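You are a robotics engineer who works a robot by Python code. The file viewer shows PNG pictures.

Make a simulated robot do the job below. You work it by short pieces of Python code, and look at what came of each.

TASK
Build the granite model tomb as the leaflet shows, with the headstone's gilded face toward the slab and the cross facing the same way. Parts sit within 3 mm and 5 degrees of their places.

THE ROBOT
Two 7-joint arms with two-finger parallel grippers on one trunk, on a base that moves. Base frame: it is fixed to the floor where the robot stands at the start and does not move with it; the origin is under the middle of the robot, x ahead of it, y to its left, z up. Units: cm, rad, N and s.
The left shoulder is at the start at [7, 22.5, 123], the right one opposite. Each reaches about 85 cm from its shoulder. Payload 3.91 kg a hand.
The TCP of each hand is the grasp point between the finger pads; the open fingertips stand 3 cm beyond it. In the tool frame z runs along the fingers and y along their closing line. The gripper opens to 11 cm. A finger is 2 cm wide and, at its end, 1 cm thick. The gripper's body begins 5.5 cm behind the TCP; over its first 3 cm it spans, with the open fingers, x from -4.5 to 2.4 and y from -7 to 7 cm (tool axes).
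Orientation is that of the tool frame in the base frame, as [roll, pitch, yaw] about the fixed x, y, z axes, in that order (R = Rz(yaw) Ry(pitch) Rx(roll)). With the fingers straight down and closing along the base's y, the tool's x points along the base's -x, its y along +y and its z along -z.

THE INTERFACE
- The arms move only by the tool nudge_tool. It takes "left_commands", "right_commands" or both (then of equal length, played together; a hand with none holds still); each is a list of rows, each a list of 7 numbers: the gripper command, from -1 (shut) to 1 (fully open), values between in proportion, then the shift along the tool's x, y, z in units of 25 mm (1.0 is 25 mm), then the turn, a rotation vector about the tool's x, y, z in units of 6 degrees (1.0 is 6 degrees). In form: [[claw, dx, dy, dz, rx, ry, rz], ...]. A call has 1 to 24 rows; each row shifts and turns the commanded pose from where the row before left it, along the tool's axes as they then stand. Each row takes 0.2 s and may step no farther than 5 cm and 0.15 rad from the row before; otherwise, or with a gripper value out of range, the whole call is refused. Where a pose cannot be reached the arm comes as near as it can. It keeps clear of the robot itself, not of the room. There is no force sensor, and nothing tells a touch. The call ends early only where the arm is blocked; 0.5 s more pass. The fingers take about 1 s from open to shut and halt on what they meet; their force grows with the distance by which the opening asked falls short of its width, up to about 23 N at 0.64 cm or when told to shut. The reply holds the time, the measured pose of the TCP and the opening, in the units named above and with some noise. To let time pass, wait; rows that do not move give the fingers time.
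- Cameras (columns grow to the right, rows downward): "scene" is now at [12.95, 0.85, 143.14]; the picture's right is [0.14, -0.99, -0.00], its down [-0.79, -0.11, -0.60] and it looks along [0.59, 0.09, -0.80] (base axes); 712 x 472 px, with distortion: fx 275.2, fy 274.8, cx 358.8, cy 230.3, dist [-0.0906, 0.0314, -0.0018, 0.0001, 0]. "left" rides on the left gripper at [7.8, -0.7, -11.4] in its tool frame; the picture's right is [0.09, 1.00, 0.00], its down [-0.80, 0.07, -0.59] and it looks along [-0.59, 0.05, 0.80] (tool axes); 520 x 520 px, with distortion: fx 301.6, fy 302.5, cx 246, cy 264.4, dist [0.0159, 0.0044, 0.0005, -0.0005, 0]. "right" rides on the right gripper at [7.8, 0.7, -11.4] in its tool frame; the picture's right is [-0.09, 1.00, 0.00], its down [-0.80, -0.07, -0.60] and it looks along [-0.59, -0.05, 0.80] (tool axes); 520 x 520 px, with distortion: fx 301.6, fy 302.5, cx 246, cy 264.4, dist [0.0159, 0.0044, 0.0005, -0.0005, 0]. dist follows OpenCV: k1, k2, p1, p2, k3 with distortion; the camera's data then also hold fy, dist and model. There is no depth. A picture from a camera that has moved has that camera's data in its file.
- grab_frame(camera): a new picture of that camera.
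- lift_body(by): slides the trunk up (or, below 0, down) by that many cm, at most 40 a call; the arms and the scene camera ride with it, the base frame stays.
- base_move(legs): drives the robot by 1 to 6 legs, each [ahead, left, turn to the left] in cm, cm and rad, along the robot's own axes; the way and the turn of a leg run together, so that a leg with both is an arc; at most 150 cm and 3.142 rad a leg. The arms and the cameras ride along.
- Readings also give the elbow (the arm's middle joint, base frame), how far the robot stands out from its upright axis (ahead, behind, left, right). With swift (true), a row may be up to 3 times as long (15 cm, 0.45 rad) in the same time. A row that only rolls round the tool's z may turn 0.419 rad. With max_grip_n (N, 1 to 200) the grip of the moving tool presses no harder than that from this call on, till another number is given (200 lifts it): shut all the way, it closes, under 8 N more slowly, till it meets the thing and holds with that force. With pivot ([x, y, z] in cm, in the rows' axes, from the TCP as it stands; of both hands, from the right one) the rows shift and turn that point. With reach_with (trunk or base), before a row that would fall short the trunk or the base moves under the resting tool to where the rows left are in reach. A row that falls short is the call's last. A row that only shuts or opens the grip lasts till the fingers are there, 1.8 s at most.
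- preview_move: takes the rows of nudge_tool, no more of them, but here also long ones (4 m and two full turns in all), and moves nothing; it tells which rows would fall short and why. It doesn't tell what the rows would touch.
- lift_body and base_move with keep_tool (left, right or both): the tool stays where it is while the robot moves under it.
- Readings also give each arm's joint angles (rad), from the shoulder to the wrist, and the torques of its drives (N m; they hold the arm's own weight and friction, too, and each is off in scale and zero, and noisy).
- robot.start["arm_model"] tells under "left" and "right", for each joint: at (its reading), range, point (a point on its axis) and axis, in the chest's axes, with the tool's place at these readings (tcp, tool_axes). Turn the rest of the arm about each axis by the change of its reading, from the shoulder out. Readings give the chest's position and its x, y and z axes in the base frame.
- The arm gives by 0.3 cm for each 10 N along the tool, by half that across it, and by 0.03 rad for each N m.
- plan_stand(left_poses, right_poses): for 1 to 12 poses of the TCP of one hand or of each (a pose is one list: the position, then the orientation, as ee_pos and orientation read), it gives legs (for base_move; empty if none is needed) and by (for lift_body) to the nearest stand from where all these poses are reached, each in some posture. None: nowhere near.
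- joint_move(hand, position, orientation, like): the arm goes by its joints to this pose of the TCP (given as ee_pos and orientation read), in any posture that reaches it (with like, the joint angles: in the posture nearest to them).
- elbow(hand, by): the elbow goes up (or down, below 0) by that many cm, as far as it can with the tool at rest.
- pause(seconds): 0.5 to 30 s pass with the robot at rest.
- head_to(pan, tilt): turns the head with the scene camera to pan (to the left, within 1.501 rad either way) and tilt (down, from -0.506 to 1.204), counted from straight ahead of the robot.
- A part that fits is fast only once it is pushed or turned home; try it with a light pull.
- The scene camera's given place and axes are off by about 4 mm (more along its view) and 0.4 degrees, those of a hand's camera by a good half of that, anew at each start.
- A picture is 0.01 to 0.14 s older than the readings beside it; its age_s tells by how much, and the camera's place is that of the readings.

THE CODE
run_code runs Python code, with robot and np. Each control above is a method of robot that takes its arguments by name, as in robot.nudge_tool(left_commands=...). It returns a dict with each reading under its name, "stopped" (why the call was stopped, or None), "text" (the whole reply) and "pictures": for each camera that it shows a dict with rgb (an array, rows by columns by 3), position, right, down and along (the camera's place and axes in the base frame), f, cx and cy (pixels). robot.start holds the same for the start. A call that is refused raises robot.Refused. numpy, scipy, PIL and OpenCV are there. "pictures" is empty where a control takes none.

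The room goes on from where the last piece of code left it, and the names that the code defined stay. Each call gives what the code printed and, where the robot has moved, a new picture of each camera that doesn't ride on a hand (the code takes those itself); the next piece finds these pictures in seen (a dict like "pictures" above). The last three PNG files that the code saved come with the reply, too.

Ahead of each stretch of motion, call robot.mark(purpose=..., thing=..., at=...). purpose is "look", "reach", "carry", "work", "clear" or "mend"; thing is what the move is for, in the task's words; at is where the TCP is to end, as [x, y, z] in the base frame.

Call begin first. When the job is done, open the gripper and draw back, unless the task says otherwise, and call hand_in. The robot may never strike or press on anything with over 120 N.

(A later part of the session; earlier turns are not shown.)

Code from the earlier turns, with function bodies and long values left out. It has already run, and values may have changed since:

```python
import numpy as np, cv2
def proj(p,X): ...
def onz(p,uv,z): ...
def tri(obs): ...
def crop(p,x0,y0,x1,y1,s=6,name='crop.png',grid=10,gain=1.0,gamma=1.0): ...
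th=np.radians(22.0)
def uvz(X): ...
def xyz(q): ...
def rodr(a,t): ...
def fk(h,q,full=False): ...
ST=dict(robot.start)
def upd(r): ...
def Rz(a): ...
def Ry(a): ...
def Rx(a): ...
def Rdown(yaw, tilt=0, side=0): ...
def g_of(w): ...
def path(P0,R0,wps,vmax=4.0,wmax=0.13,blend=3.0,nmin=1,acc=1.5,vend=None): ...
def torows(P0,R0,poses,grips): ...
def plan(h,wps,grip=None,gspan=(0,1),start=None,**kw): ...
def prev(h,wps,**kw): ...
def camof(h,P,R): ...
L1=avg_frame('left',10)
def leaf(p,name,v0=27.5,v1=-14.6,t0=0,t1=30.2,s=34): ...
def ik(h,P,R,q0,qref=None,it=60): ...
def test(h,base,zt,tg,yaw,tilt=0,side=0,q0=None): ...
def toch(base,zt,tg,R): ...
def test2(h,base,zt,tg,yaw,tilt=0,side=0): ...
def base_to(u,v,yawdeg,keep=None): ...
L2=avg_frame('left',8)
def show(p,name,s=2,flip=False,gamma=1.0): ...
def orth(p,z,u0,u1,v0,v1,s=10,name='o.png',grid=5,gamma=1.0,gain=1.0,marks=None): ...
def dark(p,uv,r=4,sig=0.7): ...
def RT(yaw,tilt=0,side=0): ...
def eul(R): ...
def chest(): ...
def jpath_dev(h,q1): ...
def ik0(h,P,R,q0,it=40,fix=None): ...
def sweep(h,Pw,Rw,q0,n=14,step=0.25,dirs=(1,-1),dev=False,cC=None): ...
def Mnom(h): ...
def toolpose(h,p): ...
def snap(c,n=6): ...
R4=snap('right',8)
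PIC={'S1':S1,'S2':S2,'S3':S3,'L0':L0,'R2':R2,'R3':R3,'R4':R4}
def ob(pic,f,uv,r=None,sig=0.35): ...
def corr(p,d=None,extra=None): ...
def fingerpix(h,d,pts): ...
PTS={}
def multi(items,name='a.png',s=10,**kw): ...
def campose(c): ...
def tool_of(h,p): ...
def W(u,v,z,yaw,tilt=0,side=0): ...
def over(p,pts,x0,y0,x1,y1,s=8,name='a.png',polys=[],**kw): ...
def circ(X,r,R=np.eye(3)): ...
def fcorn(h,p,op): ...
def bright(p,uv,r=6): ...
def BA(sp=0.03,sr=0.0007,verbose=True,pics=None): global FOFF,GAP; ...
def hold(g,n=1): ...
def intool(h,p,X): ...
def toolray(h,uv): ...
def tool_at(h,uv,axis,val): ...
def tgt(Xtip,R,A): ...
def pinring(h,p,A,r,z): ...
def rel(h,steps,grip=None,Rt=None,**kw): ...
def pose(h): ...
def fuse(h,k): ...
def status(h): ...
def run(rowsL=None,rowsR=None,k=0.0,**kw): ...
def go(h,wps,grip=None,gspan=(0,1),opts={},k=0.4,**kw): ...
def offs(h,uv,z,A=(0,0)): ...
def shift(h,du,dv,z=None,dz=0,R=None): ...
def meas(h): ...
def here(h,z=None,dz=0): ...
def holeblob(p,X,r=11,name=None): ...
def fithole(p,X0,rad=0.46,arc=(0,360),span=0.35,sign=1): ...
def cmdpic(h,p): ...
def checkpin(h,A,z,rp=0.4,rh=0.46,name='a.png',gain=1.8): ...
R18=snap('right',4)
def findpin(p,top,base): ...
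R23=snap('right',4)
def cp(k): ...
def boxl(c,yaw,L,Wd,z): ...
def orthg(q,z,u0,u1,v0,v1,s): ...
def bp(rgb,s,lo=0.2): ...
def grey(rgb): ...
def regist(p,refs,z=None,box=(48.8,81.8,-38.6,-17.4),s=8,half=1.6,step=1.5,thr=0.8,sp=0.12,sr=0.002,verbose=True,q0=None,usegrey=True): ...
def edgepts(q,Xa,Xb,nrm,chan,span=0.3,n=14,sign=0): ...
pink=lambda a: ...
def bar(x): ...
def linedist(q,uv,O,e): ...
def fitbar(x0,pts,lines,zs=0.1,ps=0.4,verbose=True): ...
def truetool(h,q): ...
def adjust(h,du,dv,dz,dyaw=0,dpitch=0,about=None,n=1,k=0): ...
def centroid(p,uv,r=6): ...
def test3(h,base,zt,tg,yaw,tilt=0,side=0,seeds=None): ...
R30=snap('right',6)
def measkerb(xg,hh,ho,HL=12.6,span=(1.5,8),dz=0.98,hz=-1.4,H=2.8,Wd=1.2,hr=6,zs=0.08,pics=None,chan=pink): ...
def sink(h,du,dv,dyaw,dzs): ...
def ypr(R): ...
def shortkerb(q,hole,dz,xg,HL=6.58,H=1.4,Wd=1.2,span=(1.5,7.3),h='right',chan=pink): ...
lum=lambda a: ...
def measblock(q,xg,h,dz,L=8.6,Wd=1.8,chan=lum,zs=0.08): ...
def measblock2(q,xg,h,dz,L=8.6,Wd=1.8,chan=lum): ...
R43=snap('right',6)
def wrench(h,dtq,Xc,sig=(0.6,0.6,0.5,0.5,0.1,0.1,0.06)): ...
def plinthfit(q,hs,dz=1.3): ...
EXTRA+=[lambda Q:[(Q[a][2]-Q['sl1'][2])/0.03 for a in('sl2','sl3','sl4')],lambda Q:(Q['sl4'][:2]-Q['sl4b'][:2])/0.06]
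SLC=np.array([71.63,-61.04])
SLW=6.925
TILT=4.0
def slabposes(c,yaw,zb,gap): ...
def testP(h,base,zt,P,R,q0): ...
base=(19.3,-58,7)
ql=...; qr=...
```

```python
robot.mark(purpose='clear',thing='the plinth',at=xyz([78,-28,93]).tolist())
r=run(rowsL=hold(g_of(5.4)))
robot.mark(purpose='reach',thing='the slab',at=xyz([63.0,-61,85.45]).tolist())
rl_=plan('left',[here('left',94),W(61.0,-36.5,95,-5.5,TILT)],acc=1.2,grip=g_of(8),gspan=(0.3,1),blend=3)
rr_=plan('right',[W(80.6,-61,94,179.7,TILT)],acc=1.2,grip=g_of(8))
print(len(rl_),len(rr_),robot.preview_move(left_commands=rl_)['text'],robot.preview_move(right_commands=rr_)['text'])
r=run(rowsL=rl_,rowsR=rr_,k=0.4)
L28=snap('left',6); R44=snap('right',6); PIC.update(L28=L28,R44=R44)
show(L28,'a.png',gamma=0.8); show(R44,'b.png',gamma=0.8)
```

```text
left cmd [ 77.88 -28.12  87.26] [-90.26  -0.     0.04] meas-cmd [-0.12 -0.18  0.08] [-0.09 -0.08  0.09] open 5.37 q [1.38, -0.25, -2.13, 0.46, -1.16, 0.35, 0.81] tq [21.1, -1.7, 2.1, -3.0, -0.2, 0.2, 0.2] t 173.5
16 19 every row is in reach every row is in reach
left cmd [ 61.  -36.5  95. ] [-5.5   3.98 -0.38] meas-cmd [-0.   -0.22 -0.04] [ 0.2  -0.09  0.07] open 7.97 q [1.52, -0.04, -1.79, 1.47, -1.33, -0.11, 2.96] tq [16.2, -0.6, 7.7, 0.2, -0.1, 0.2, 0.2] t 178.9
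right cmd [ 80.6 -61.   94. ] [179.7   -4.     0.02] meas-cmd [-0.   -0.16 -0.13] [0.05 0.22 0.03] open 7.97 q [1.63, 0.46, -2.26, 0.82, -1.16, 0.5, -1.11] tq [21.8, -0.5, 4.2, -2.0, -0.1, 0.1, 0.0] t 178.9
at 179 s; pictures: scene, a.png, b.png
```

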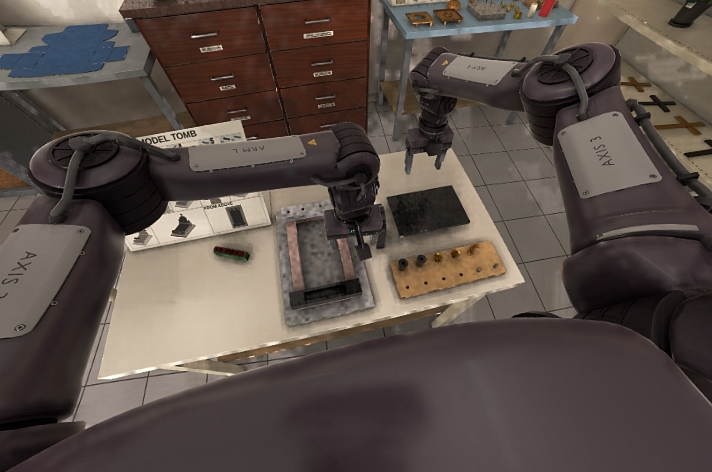

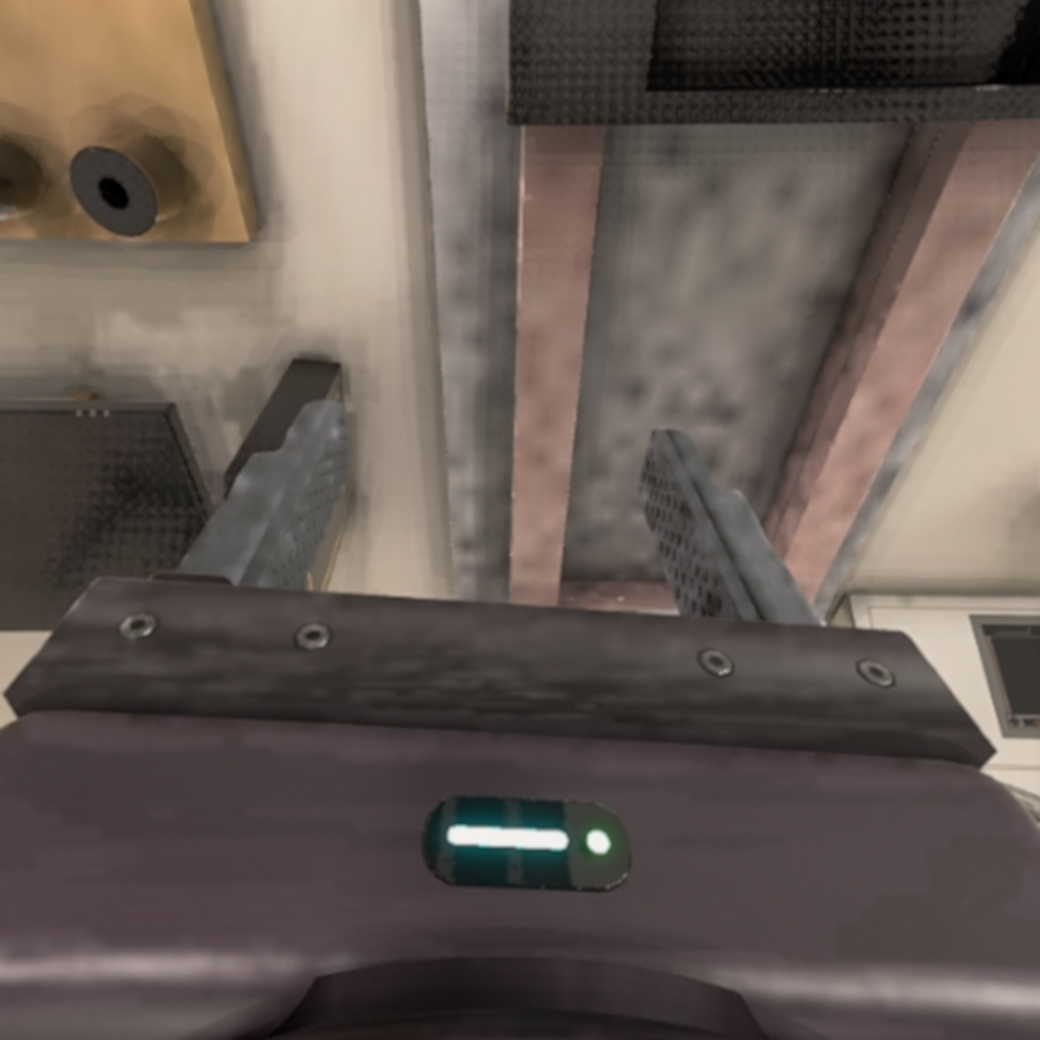

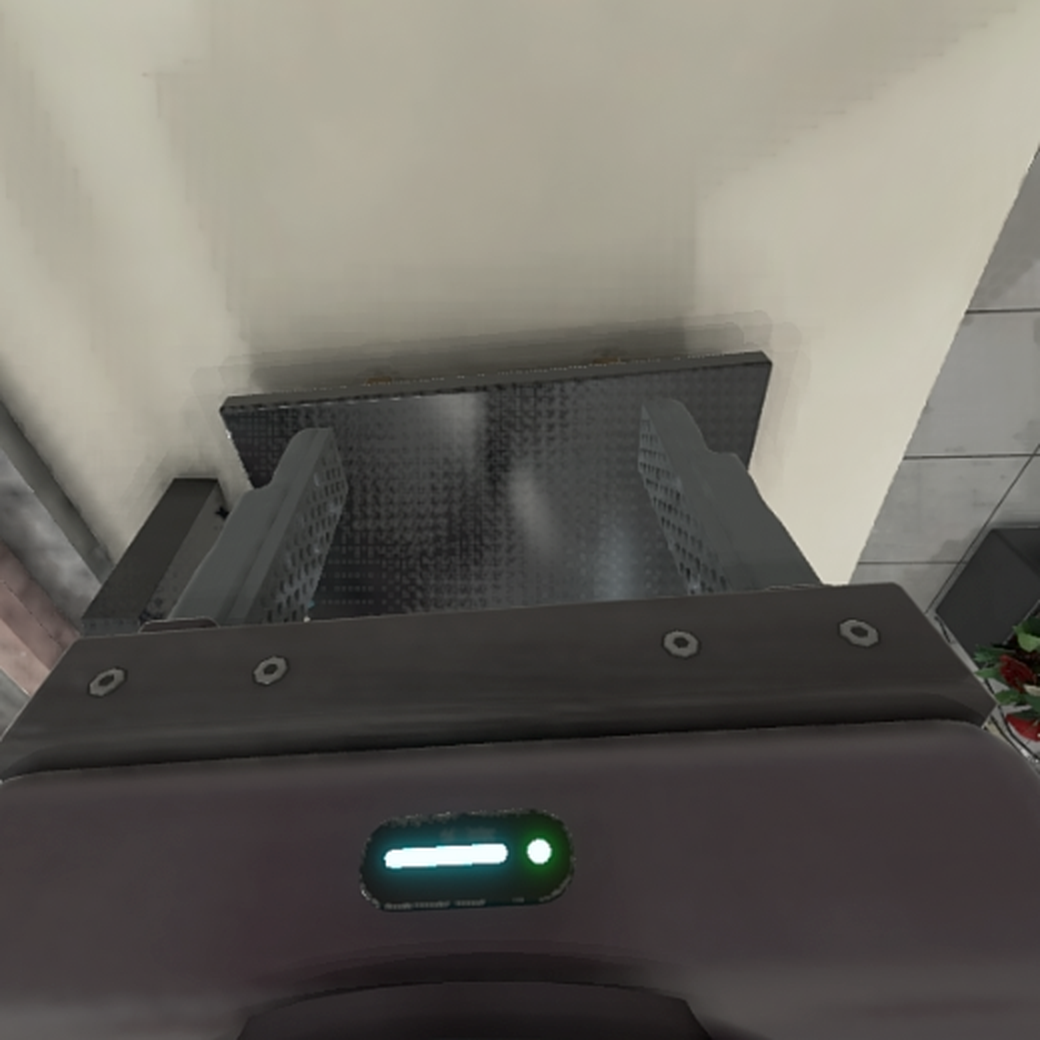

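```python
import inspect
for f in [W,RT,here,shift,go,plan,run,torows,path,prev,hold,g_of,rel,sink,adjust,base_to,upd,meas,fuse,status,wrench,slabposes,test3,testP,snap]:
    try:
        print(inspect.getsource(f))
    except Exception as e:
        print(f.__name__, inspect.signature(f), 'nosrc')
status()
```

```text
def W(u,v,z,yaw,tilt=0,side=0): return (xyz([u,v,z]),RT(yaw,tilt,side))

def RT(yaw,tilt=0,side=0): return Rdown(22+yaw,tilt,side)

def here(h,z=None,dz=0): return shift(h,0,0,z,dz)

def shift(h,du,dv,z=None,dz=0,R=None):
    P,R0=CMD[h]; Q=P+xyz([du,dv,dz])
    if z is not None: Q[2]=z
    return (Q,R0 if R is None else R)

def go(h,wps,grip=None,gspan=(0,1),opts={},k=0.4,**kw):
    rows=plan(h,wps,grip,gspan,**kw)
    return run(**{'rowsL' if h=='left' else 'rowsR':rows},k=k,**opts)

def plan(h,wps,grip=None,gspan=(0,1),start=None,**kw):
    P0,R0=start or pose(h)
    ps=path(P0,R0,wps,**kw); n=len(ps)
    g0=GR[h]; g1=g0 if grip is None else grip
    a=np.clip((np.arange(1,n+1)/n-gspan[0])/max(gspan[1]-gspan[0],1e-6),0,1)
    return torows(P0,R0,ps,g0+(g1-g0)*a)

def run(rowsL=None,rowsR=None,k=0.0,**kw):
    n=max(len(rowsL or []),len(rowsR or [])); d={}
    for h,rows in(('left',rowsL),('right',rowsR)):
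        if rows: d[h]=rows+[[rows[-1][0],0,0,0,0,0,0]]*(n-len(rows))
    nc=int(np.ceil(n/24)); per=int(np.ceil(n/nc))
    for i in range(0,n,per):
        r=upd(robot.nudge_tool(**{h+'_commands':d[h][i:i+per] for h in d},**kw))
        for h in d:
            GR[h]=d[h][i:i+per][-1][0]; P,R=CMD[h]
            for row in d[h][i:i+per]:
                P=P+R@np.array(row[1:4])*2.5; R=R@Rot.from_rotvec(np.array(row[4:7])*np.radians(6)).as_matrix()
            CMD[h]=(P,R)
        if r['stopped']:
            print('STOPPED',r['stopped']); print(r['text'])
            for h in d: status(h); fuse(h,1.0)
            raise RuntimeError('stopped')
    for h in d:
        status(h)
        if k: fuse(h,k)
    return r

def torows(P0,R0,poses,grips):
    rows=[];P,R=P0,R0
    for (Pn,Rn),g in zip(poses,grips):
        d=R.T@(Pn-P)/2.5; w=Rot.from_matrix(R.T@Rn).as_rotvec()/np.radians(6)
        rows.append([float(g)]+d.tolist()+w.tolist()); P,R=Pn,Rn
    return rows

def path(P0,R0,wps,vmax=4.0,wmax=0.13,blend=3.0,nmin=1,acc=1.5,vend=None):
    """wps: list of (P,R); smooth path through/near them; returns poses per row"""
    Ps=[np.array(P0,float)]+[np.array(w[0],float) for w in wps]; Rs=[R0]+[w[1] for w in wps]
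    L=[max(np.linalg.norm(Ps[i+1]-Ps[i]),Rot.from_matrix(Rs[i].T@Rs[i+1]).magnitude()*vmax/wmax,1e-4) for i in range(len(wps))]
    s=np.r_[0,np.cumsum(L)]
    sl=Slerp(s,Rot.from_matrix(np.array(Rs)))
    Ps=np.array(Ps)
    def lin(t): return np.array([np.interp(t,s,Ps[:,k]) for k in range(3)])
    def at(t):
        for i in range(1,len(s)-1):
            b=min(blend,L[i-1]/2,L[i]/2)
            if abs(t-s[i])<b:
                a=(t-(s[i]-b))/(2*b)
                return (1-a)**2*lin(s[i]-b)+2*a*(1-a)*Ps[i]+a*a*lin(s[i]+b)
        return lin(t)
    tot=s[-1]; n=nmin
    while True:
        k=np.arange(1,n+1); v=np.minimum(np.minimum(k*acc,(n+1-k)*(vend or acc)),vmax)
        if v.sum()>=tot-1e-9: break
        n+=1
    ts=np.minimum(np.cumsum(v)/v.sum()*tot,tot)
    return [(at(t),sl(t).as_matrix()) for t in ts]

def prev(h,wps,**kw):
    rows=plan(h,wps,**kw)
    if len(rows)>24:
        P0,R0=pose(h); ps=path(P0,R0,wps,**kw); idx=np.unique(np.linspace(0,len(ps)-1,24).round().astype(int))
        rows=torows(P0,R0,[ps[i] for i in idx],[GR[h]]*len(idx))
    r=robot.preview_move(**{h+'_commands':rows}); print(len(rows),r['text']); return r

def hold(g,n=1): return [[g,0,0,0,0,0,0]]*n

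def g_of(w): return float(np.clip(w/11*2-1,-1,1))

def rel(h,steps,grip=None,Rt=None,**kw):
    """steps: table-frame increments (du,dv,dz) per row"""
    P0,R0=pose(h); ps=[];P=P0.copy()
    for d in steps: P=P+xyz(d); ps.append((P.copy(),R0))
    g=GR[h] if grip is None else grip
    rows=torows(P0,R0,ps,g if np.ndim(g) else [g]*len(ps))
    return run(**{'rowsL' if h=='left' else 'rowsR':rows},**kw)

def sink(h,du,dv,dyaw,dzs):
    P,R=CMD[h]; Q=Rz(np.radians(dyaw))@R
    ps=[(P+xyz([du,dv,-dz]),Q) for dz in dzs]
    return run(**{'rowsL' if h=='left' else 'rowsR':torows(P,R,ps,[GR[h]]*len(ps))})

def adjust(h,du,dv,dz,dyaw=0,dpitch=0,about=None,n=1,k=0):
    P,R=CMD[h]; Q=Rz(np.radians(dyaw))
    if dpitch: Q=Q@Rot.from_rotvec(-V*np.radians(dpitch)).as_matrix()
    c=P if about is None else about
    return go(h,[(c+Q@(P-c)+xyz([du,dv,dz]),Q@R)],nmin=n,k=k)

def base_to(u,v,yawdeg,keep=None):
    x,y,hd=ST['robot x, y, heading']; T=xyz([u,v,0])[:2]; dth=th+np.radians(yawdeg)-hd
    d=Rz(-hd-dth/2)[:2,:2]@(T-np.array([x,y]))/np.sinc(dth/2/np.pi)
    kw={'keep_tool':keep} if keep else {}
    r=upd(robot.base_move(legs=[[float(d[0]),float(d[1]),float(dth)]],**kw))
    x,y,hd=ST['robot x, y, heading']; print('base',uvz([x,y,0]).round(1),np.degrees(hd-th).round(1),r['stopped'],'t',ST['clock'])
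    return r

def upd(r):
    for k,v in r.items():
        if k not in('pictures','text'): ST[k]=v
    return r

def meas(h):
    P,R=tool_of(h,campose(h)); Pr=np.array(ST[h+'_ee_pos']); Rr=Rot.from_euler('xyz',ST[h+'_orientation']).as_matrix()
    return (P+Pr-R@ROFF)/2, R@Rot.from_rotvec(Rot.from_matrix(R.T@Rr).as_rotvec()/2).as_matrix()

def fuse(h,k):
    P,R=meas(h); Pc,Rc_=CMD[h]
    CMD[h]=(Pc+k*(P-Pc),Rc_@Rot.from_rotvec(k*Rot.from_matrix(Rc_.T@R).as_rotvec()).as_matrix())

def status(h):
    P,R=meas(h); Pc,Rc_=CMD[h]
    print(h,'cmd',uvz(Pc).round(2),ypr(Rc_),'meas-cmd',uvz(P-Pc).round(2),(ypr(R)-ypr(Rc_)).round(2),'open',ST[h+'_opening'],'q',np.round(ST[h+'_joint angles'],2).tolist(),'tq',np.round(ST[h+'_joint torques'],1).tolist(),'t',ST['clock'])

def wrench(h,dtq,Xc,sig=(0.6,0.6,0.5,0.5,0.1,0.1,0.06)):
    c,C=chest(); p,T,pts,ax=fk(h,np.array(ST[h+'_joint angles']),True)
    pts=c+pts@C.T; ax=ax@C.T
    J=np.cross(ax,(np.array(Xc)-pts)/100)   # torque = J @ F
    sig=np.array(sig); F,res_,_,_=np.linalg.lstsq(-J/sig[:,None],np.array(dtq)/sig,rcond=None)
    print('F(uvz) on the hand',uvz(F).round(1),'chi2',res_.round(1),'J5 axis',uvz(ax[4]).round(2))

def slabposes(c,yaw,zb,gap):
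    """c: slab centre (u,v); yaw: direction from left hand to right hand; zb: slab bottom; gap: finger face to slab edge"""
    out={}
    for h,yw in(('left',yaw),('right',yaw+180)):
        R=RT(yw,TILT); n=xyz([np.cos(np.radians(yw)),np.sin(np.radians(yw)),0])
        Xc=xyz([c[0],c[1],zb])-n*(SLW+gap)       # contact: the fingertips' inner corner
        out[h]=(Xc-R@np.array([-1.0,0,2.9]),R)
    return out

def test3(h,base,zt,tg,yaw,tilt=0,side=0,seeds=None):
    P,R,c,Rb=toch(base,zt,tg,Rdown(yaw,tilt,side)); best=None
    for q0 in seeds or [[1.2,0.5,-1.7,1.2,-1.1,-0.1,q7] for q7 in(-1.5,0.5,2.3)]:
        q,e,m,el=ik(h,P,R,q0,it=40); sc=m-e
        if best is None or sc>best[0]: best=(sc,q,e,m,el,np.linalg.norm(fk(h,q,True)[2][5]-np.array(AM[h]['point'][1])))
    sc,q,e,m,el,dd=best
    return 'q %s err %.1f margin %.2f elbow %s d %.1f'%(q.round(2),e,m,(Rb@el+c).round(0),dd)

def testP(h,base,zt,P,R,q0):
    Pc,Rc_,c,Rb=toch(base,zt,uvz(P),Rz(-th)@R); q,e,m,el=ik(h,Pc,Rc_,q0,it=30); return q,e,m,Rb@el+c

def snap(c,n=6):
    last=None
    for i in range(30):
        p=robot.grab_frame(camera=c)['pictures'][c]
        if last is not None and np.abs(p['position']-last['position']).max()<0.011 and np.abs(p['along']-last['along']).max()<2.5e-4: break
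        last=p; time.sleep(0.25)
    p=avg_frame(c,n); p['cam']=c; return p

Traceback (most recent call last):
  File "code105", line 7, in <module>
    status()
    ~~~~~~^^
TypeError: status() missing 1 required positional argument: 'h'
at 179 s; pictures: none, as the robot has not moved
```

```python
status('left'); status('right')
print(ST.keys())
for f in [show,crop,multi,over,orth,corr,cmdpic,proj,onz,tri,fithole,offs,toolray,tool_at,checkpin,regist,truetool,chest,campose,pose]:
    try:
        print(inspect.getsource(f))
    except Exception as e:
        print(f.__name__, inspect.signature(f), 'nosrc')
pS=snap('scene',3); pL=snap('left',3); pR=snap('right',3)
show(pS,'s.png'); show(pL,'l.png'); show(pR,'r.png')
```

```text
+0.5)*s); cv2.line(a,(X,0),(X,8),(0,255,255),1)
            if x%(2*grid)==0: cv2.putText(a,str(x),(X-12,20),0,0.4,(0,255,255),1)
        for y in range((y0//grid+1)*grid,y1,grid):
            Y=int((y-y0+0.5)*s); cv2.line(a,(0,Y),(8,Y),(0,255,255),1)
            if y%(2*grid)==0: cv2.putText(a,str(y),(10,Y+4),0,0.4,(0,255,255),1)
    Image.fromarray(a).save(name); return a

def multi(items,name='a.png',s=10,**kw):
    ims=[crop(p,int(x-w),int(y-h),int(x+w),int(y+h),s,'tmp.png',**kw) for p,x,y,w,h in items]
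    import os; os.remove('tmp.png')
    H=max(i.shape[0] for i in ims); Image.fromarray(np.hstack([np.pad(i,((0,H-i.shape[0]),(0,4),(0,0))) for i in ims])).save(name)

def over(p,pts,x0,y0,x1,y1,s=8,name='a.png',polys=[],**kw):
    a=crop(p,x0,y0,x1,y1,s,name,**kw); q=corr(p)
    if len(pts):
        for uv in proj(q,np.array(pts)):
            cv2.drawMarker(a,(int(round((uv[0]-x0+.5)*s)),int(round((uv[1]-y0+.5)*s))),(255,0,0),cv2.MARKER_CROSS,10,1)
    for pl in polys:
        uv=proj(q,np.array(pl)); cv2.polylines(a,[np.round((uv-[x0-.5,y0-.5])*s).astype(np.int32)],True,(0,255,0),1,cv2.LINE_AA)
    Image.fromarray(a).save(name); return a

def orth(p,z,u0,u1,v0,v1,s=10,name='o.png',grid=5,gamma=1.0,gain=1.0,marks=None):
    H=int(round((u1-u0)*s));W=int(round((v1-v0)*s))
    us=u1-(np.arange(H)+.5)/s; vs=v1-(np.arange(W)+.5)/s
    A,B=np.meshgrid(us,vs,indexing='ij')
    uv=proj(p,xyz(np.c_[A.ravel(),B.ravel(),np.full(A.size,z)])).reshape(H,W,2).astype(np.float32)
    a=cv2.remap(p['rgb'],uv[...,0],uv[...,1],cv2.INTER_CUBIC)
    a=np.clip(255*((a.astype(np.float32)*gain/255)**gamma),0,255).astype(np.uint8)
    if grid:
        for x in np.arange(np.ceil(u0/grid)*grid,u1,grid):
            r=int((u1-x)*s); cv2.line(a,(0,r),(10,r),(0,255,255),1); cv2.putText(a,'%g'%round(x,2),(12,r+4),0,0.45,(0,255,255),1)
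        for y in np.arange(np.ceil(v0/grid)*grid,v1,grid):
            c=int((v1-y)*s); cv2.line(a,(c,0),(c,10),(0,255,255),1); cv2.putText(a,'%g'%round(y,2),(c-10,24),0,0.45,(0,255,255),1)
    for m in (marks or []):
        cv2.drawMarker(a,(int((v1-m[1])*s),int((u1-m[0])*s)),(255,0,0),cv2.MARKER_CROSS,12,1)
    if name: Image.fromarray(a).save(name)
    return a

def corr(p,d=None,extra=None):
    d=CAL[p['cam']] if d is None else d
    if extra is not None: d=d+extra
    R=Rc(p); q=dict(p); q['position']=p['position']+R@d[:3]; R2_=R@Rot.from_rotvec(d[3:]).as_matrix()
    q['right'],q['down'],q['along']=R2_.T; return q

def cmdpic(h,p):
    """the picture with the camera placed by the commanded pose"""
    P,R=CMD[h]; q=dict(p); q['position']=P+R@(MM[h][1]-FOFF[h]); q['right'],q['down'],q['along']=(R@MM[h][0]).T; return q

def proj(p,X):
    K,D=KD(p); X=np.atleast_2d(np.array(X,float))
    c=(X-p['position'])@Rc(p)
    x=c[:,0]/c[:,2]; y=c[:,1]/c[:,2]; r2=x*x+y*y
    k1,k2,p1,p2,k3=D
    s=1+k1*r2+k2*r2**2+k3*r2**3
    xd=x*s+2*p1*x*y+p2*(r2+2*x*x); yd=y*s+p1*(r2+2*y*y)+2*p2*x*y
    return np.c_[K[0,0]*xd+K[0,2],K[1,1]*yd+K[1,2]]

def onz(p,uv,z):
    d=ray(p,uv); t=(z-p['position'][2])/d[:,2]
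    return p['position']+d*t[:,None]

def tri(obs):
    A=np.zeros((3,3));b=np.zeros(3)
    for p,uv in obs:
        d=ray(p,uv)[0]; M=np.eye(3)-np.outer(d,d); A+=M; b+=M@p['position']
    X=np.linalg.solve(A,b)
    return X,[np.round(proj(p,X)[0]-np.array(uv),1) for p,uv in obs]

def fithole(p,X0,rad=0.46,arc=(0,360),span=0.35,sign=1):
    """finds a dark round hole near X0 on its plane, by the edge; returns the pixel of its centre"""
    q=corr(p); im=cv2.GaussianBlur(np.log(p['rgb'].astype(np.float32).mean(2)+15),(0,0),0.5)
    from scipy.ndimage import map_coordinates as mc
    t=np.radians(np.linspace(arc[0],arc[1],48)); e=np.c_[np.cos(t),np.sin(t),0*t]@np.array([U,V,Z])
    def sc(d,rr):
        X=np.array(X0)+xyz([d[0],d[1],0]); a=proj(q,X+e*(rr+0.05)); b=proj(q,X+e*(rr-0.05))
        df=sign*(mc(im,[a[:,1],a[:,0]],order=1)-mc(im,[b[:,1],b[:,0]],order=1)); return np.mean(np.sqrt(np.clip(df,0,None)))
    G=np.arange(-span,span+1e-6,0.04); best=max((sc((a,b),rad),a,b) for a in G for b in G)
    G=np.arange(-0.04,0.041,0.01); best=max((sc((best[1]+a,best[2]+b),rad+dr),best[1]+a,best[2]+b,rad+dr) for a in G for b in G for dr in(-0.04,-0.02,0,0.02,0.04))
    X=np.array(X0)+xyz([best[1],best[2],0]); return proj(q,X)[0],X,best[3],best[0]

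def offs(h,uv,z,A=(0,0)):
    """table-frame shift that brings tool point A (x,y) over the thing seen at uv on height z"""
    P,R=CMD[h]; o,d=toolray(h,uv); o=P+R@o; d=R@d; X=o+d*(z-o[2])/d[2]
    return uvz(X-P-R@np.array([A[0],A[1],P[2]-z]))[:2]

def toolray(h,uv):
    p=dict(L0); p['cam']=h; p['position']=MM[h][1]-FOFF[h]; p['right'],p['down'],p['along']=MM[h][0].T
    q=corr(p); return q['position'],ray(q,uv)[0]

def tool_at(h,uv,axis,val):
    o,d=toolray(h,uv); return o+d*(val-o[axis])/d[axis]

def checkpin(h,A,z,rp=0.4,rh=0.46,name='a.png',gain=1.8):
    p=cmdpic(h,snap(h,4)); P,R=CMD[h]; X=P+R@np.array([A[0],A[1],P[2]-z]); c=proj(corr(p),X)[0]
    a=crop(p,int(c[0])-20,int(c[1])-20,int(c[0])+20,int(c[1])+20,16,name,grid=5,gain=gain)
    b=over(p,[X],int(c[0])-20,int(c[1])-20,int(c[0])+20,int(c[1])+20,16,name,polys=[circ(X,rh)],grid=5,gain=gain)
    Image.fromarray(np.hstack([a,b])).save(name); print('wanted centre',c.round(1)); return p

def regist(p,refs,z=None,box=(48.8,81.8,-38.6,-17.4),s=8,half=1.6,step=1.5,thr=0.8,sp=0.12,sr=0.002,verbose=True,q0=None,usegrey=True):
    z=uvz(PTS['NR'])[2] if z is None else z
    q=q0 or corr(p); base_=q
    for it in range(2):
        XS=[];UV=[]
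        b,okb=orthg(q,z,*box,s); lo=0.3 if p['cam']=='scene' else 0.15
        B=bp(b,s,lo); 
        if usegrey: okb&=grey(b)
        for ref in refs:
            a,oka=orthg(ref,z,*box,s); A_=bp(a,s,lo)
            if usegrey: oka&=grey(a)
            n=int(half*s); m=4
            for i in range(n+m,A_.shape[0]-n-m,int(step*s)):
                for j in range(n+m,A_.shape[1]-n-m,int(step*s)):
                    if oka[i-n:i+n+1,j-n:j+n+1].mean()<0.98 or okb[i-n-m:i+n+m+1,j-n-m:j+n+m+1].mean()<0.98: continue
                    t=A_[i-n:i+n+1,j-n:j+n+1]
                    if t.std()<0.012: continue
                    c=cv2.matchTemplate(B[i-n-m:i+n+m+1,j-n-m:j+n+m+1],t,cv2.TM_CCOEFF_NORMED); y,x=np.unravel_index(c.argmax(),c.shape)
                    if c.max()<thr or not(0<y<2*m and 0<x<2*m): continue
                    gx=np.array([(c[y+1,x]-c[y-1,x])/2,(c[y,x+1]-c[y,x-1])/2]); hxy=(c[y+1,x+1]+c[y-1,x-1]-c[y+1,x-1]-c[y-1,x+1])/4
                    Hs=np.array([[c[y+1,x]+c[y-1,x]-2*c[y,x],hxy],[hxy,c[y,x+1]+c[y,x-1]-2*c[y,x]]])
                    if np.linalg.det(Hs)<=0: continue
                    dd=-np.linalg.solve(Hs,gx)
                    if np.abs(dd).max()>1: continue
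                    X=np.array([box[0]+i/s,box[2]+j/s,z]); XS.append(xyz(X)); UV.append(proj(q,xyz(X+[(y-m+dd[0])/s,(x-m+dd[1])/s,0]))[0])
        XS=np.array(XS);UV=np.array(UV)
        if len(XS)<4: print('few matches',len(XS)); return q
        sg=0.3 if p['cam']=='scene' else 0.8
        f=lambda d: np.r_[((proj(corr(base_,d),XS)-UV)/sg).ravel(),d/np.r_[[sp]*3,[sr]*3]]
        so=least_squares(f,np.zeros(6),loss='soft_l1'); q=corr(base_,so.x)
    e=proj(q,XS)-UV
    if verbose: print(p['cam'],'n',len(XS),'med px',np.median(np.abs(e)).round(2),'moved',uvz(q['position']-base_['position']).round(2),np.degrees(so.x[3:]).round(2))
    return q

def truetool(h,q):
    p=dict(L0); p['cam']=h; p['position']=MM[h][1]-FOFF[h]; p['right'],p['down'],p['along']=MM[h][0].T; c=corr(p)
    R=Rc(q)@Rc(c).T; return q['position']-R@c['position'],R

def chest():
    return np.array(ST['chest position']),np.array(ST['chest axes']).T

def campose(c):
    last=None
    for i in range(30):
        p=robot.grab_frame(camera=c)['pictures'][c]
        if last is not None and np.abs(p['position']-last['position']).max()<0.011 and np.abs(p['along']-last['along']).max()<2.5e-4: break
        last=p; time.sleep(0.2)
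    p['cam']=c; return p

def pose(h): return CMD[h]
at 179 s; pictures: s.png, l.png, r.png
```

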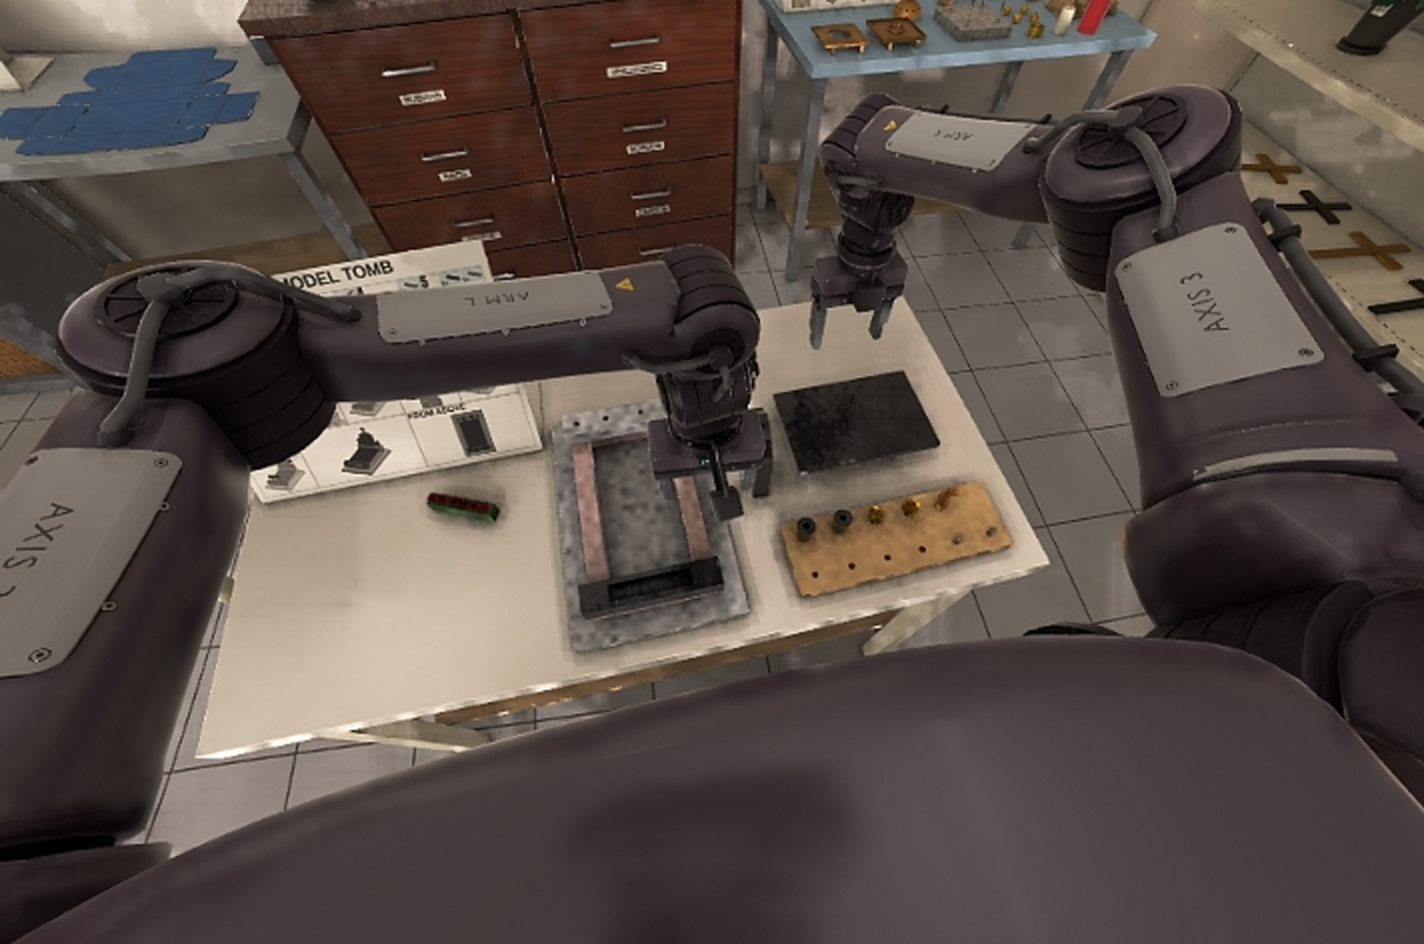

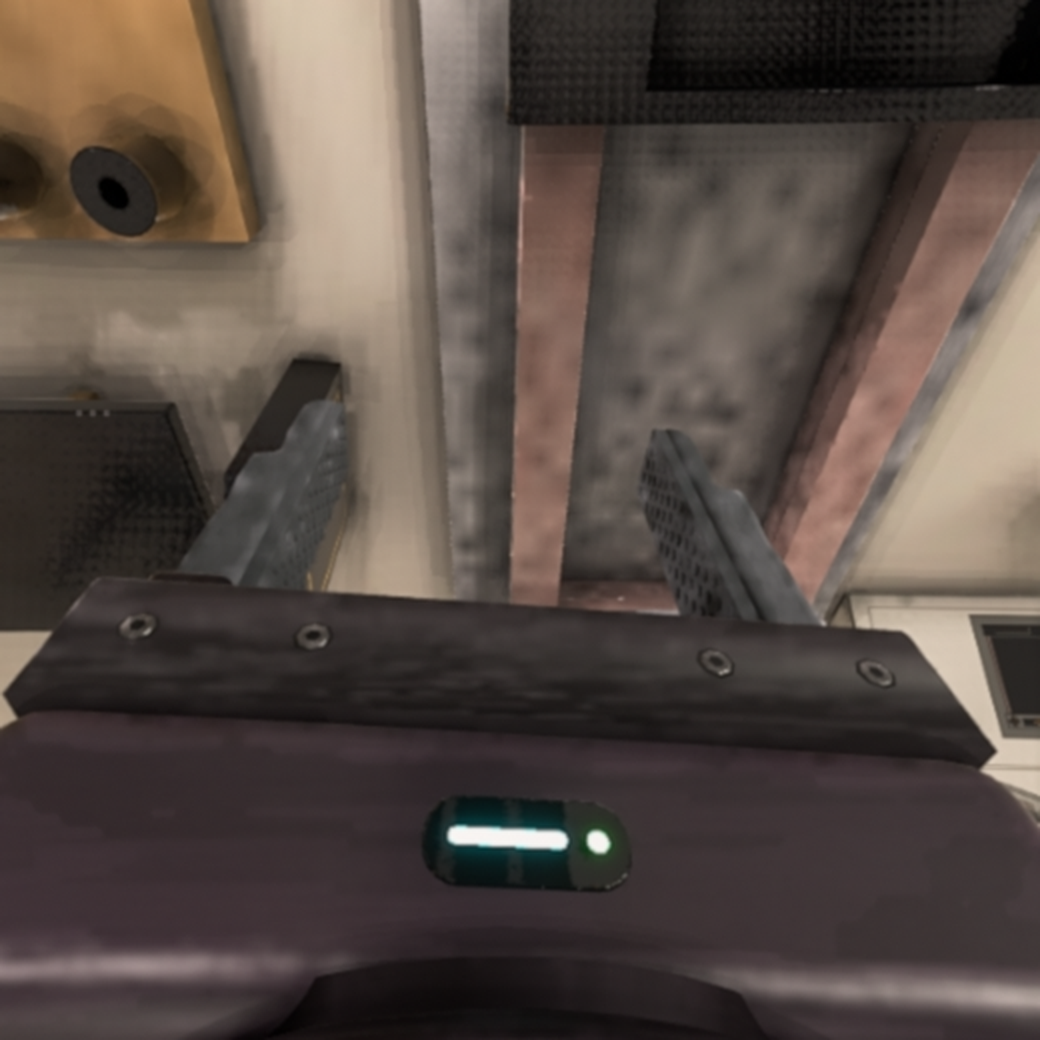

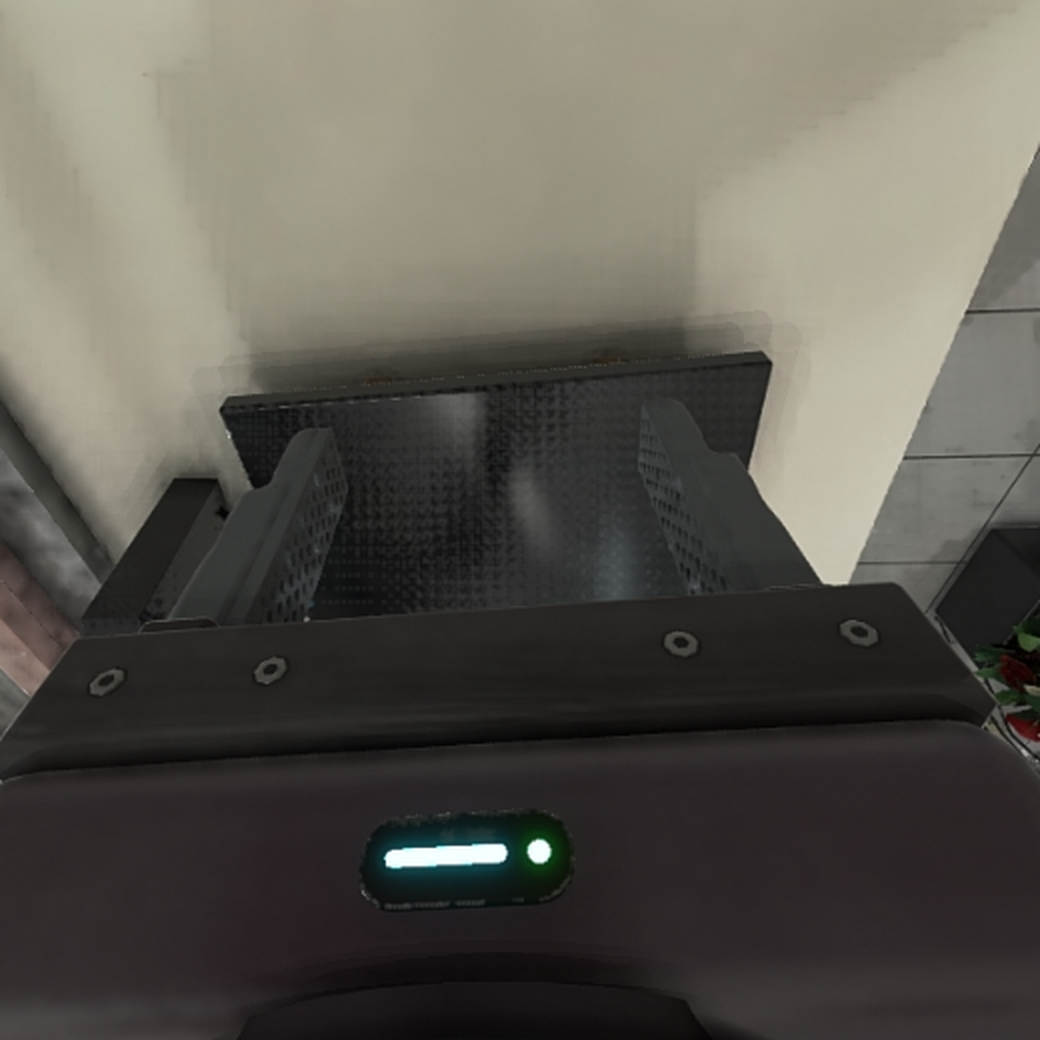

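```python
print(list(PIC.keys()))
print({k:uvz(v).round(2).tolist() for k,v in PTS.items()})
print(list(ST.keys()))
status('left'); status('right')
print(SLC,SLW,TILT, chest())
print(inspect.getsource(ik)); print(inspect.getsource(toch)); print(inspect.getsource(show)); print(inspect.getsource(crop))
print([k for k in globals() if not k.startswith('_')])
```

```text
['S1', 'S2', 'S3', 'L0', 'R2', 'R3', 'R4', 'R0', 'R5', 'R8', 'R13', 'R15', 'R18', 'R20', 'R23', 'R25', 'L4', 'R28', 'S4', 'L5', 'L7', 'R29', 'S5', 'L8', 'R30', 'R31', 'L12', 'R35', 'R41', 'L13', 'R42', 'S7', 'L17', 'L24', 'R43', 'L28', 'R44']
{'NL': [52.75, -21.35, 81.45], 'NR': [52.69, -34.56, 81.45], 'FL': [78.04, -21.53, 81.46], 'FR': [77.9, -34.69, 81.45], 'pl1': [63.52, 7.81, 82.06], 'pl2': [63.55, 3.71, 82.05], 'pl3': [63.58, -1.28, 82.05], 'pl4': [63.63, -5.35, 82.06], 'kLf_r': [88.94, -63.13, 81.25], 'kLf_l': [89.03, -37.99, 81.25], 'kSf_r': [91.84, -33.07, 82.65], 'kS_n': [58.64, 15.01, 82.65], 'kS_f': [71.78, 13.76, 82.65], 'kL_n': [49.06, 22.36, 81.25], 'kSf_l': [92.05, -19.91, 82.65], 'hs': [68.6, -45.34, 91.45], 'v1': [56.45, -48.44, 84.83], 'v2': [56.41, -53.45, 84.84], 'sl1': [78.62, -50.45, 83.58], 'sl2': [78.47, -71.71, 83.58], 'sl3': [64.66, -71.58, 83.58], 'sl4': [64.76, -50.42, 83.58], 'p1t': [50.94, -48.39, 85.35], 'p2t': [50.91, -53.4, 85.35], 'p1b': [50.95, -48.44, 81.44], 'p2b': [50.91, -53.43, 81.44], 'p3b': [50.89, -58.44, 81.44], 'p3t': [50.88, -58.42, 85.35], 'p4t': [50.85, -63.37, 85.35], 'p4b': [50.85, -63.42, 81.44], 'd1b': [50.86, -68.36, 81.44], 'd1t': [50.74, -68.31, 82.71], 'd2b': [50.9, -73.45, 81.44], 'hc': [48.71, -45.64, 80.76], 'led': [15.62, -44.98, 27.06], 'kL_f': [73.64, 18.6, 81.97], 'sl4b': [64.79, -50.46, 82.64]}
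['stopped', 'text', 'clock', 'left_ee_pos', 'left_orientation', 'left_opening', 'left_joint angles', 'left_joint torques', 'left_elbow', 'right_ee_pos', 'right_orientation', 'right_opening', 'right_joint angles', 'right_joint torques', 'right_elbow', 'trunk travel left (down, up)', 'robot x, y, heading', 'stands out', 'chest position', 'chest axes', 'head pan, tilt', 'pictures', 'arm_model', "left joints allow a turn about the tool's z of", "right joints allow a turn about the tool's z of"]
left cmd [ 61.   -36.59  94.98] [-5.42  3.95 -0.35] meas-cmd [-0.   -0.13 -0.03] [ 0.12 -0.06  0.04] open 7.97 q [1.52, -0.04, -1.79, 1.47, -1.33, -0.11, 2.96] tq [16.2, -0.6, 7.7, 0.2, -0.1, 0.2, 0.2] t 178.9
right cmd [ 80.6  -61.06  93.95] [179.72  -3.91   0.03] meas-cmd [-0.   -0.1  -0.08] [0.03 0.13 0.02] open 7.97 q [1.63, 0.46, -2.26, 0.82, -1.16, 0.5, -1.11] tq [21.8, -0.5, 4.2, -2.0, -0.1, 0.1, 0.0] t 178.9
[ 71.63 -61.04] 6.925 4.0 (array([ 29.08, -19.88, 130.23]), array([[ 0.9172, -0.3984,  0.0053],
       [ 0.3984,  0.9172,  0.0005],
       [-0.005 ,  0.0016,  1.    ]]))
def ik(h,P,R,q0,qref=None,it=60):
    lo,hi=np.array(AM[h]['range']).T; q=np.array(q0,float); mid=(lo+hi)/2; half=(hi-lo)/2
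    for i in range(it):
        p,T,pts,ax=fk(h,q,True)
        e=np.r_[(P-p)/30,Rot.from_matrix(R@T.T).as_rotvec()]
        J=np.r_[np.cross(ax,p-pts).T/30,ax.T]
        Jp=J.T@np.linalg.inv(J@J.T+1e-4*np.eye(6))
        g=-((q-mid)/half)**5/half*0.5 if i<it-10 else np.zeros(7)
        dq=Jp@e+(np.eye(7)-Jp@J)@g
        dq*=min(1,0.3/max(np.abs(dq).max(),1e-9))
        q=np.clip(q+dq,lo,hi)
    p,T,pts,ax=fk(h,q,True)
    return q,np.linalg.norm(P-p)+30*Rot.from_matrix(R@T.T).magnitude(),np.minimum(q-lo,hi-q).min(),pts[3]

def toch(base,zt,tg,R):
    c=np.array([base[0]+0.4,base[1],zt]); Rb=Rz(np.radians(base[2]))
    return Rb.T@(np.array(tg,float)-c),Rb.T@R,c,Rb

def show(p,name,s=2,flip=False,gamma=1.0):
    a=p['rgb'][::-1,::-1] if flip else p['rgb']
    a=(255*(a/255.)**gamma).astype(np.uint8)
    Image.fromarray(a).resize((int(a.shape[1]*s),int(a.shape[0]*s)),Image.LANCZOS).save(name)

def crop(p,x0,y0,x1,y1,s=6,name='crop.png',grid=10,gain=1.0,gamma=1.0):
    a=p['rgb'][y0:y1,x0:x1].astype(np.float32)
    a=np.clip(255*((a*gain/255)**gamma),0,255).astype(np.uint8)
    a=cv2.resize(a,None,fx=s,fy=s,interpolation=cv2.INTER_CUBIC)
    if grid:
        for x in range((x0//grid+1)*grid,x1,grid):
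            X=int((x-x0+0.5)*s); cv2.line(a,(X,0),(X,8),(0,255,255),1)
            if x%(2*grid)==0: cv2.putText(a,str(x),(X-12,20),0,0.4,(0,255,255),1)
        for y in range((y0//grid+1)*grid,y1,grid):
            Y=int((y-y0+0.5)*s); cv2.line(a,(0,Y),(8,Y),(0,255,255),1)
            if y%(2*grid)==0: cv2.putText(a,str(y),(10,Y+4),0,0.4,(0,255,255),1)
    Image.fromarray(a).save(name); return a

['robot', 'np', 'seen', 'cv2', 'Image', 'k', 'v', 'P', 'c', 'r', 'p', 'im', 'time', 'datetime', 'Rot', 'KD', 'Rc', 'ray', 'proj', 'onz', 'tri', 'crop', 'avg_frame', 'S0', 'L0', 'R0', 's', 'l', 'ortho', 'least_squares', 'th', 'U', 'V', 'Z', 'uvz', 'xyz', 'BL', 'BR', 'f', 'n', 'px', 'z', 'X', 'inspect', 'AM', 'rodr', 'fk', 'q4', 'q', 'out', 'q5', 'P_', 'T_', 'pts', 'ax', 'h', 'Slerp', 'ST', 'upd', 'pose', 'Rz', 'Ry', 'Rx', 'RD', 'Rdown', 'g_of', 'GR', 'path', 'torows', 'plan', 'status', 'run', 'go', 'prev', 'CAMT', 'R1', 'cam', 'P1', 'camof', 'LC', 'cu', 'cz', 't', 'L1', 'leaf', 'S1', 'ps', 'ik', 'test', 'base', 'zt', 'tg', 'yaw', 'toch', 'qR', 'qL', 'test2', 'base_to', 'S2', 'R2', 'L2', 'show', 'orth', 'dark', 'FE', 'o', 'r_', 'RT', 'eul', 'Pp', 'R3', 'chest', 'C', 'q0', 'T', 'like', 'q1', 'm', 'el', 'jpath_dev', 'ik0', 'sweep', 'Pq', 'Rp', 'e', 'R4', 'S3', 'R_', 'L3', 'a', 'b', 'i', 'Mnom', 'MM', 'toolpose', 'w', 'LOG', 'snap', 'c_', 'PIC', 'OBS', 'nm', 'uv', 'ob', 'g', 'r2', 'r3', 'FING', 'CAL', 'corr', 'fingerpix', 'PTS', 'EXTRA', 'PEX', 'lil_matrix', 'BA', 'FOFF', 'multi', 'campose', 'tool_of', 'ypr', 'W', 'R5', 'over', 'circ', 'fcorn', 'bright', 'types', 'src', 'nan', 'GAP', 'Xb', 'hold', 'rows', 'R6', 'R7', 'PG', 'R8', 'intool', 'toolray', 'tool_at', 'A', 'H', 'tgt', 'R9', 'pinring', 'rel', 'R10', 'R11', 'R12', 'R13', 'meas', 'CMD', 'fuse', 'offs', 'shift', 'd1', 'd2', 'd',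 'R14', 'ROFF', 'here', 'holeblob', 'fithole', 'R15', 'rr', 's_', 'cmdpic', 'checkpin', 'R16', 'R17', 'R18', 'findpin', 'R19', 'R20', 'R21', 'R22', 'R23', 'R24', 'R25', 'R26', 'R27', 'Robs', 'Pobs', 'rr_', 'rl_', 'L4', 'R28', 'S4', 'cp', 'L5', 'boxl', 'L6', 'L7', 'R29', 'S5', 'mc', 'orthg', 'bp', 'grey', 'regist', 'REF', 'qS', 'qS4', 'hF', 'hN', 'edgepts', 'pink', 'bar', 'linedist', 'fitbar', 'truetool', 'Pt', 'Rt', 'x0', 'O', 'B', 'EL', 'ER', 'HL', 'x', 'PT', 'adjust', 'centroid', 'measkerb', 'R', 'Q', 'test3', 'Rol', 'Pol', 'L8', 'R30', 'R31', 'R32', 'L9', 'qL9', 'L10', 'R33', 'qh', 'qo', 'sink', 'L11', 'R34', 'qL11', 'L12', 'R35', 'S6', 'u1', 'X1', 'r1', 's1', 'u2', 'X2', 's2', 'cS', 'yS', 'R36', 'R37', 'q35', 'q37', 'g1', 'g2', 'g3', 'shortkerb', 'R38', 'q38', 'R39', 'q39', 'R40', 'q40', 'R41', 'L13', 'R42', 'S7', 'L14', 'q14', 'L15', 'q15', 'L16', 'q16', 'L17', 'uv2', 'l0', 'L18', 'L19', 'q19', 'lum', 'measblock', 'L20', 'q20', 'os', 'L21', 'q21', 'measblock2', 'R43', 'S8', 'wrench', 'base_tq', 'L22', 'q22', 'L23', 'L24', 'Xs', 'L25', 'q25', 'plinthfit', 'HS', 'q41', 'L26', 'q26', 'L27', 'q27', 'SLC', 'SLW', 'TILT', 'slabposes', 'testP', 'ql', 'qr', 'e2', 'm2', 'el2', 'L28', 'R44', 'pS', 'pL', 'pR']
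at 179 s; pictures: none, as the robot has not moved
```

```python
print(type(leaf))
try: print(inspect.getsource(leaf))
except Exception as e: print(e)
show(L1,'l1.png',s=3,flip=True)
show(L2,'l2.png',s=3,flip=True)
```

```text
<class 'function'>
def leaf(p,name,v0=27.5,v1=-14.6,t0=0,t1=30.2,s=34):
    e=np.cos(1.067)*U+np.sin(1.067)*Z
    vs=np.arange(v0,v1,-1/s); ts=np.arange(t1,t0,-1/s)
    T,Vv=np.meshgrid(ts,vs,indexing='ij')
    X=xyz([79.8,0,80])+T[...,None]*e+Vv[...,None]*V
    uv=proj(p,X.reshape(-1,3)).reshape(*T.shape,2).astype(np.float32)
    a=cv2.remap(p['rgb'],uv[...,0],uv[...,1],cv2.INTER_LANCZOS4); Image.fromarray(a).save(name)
at 179 s; pictures: l1.png, l2.png
```

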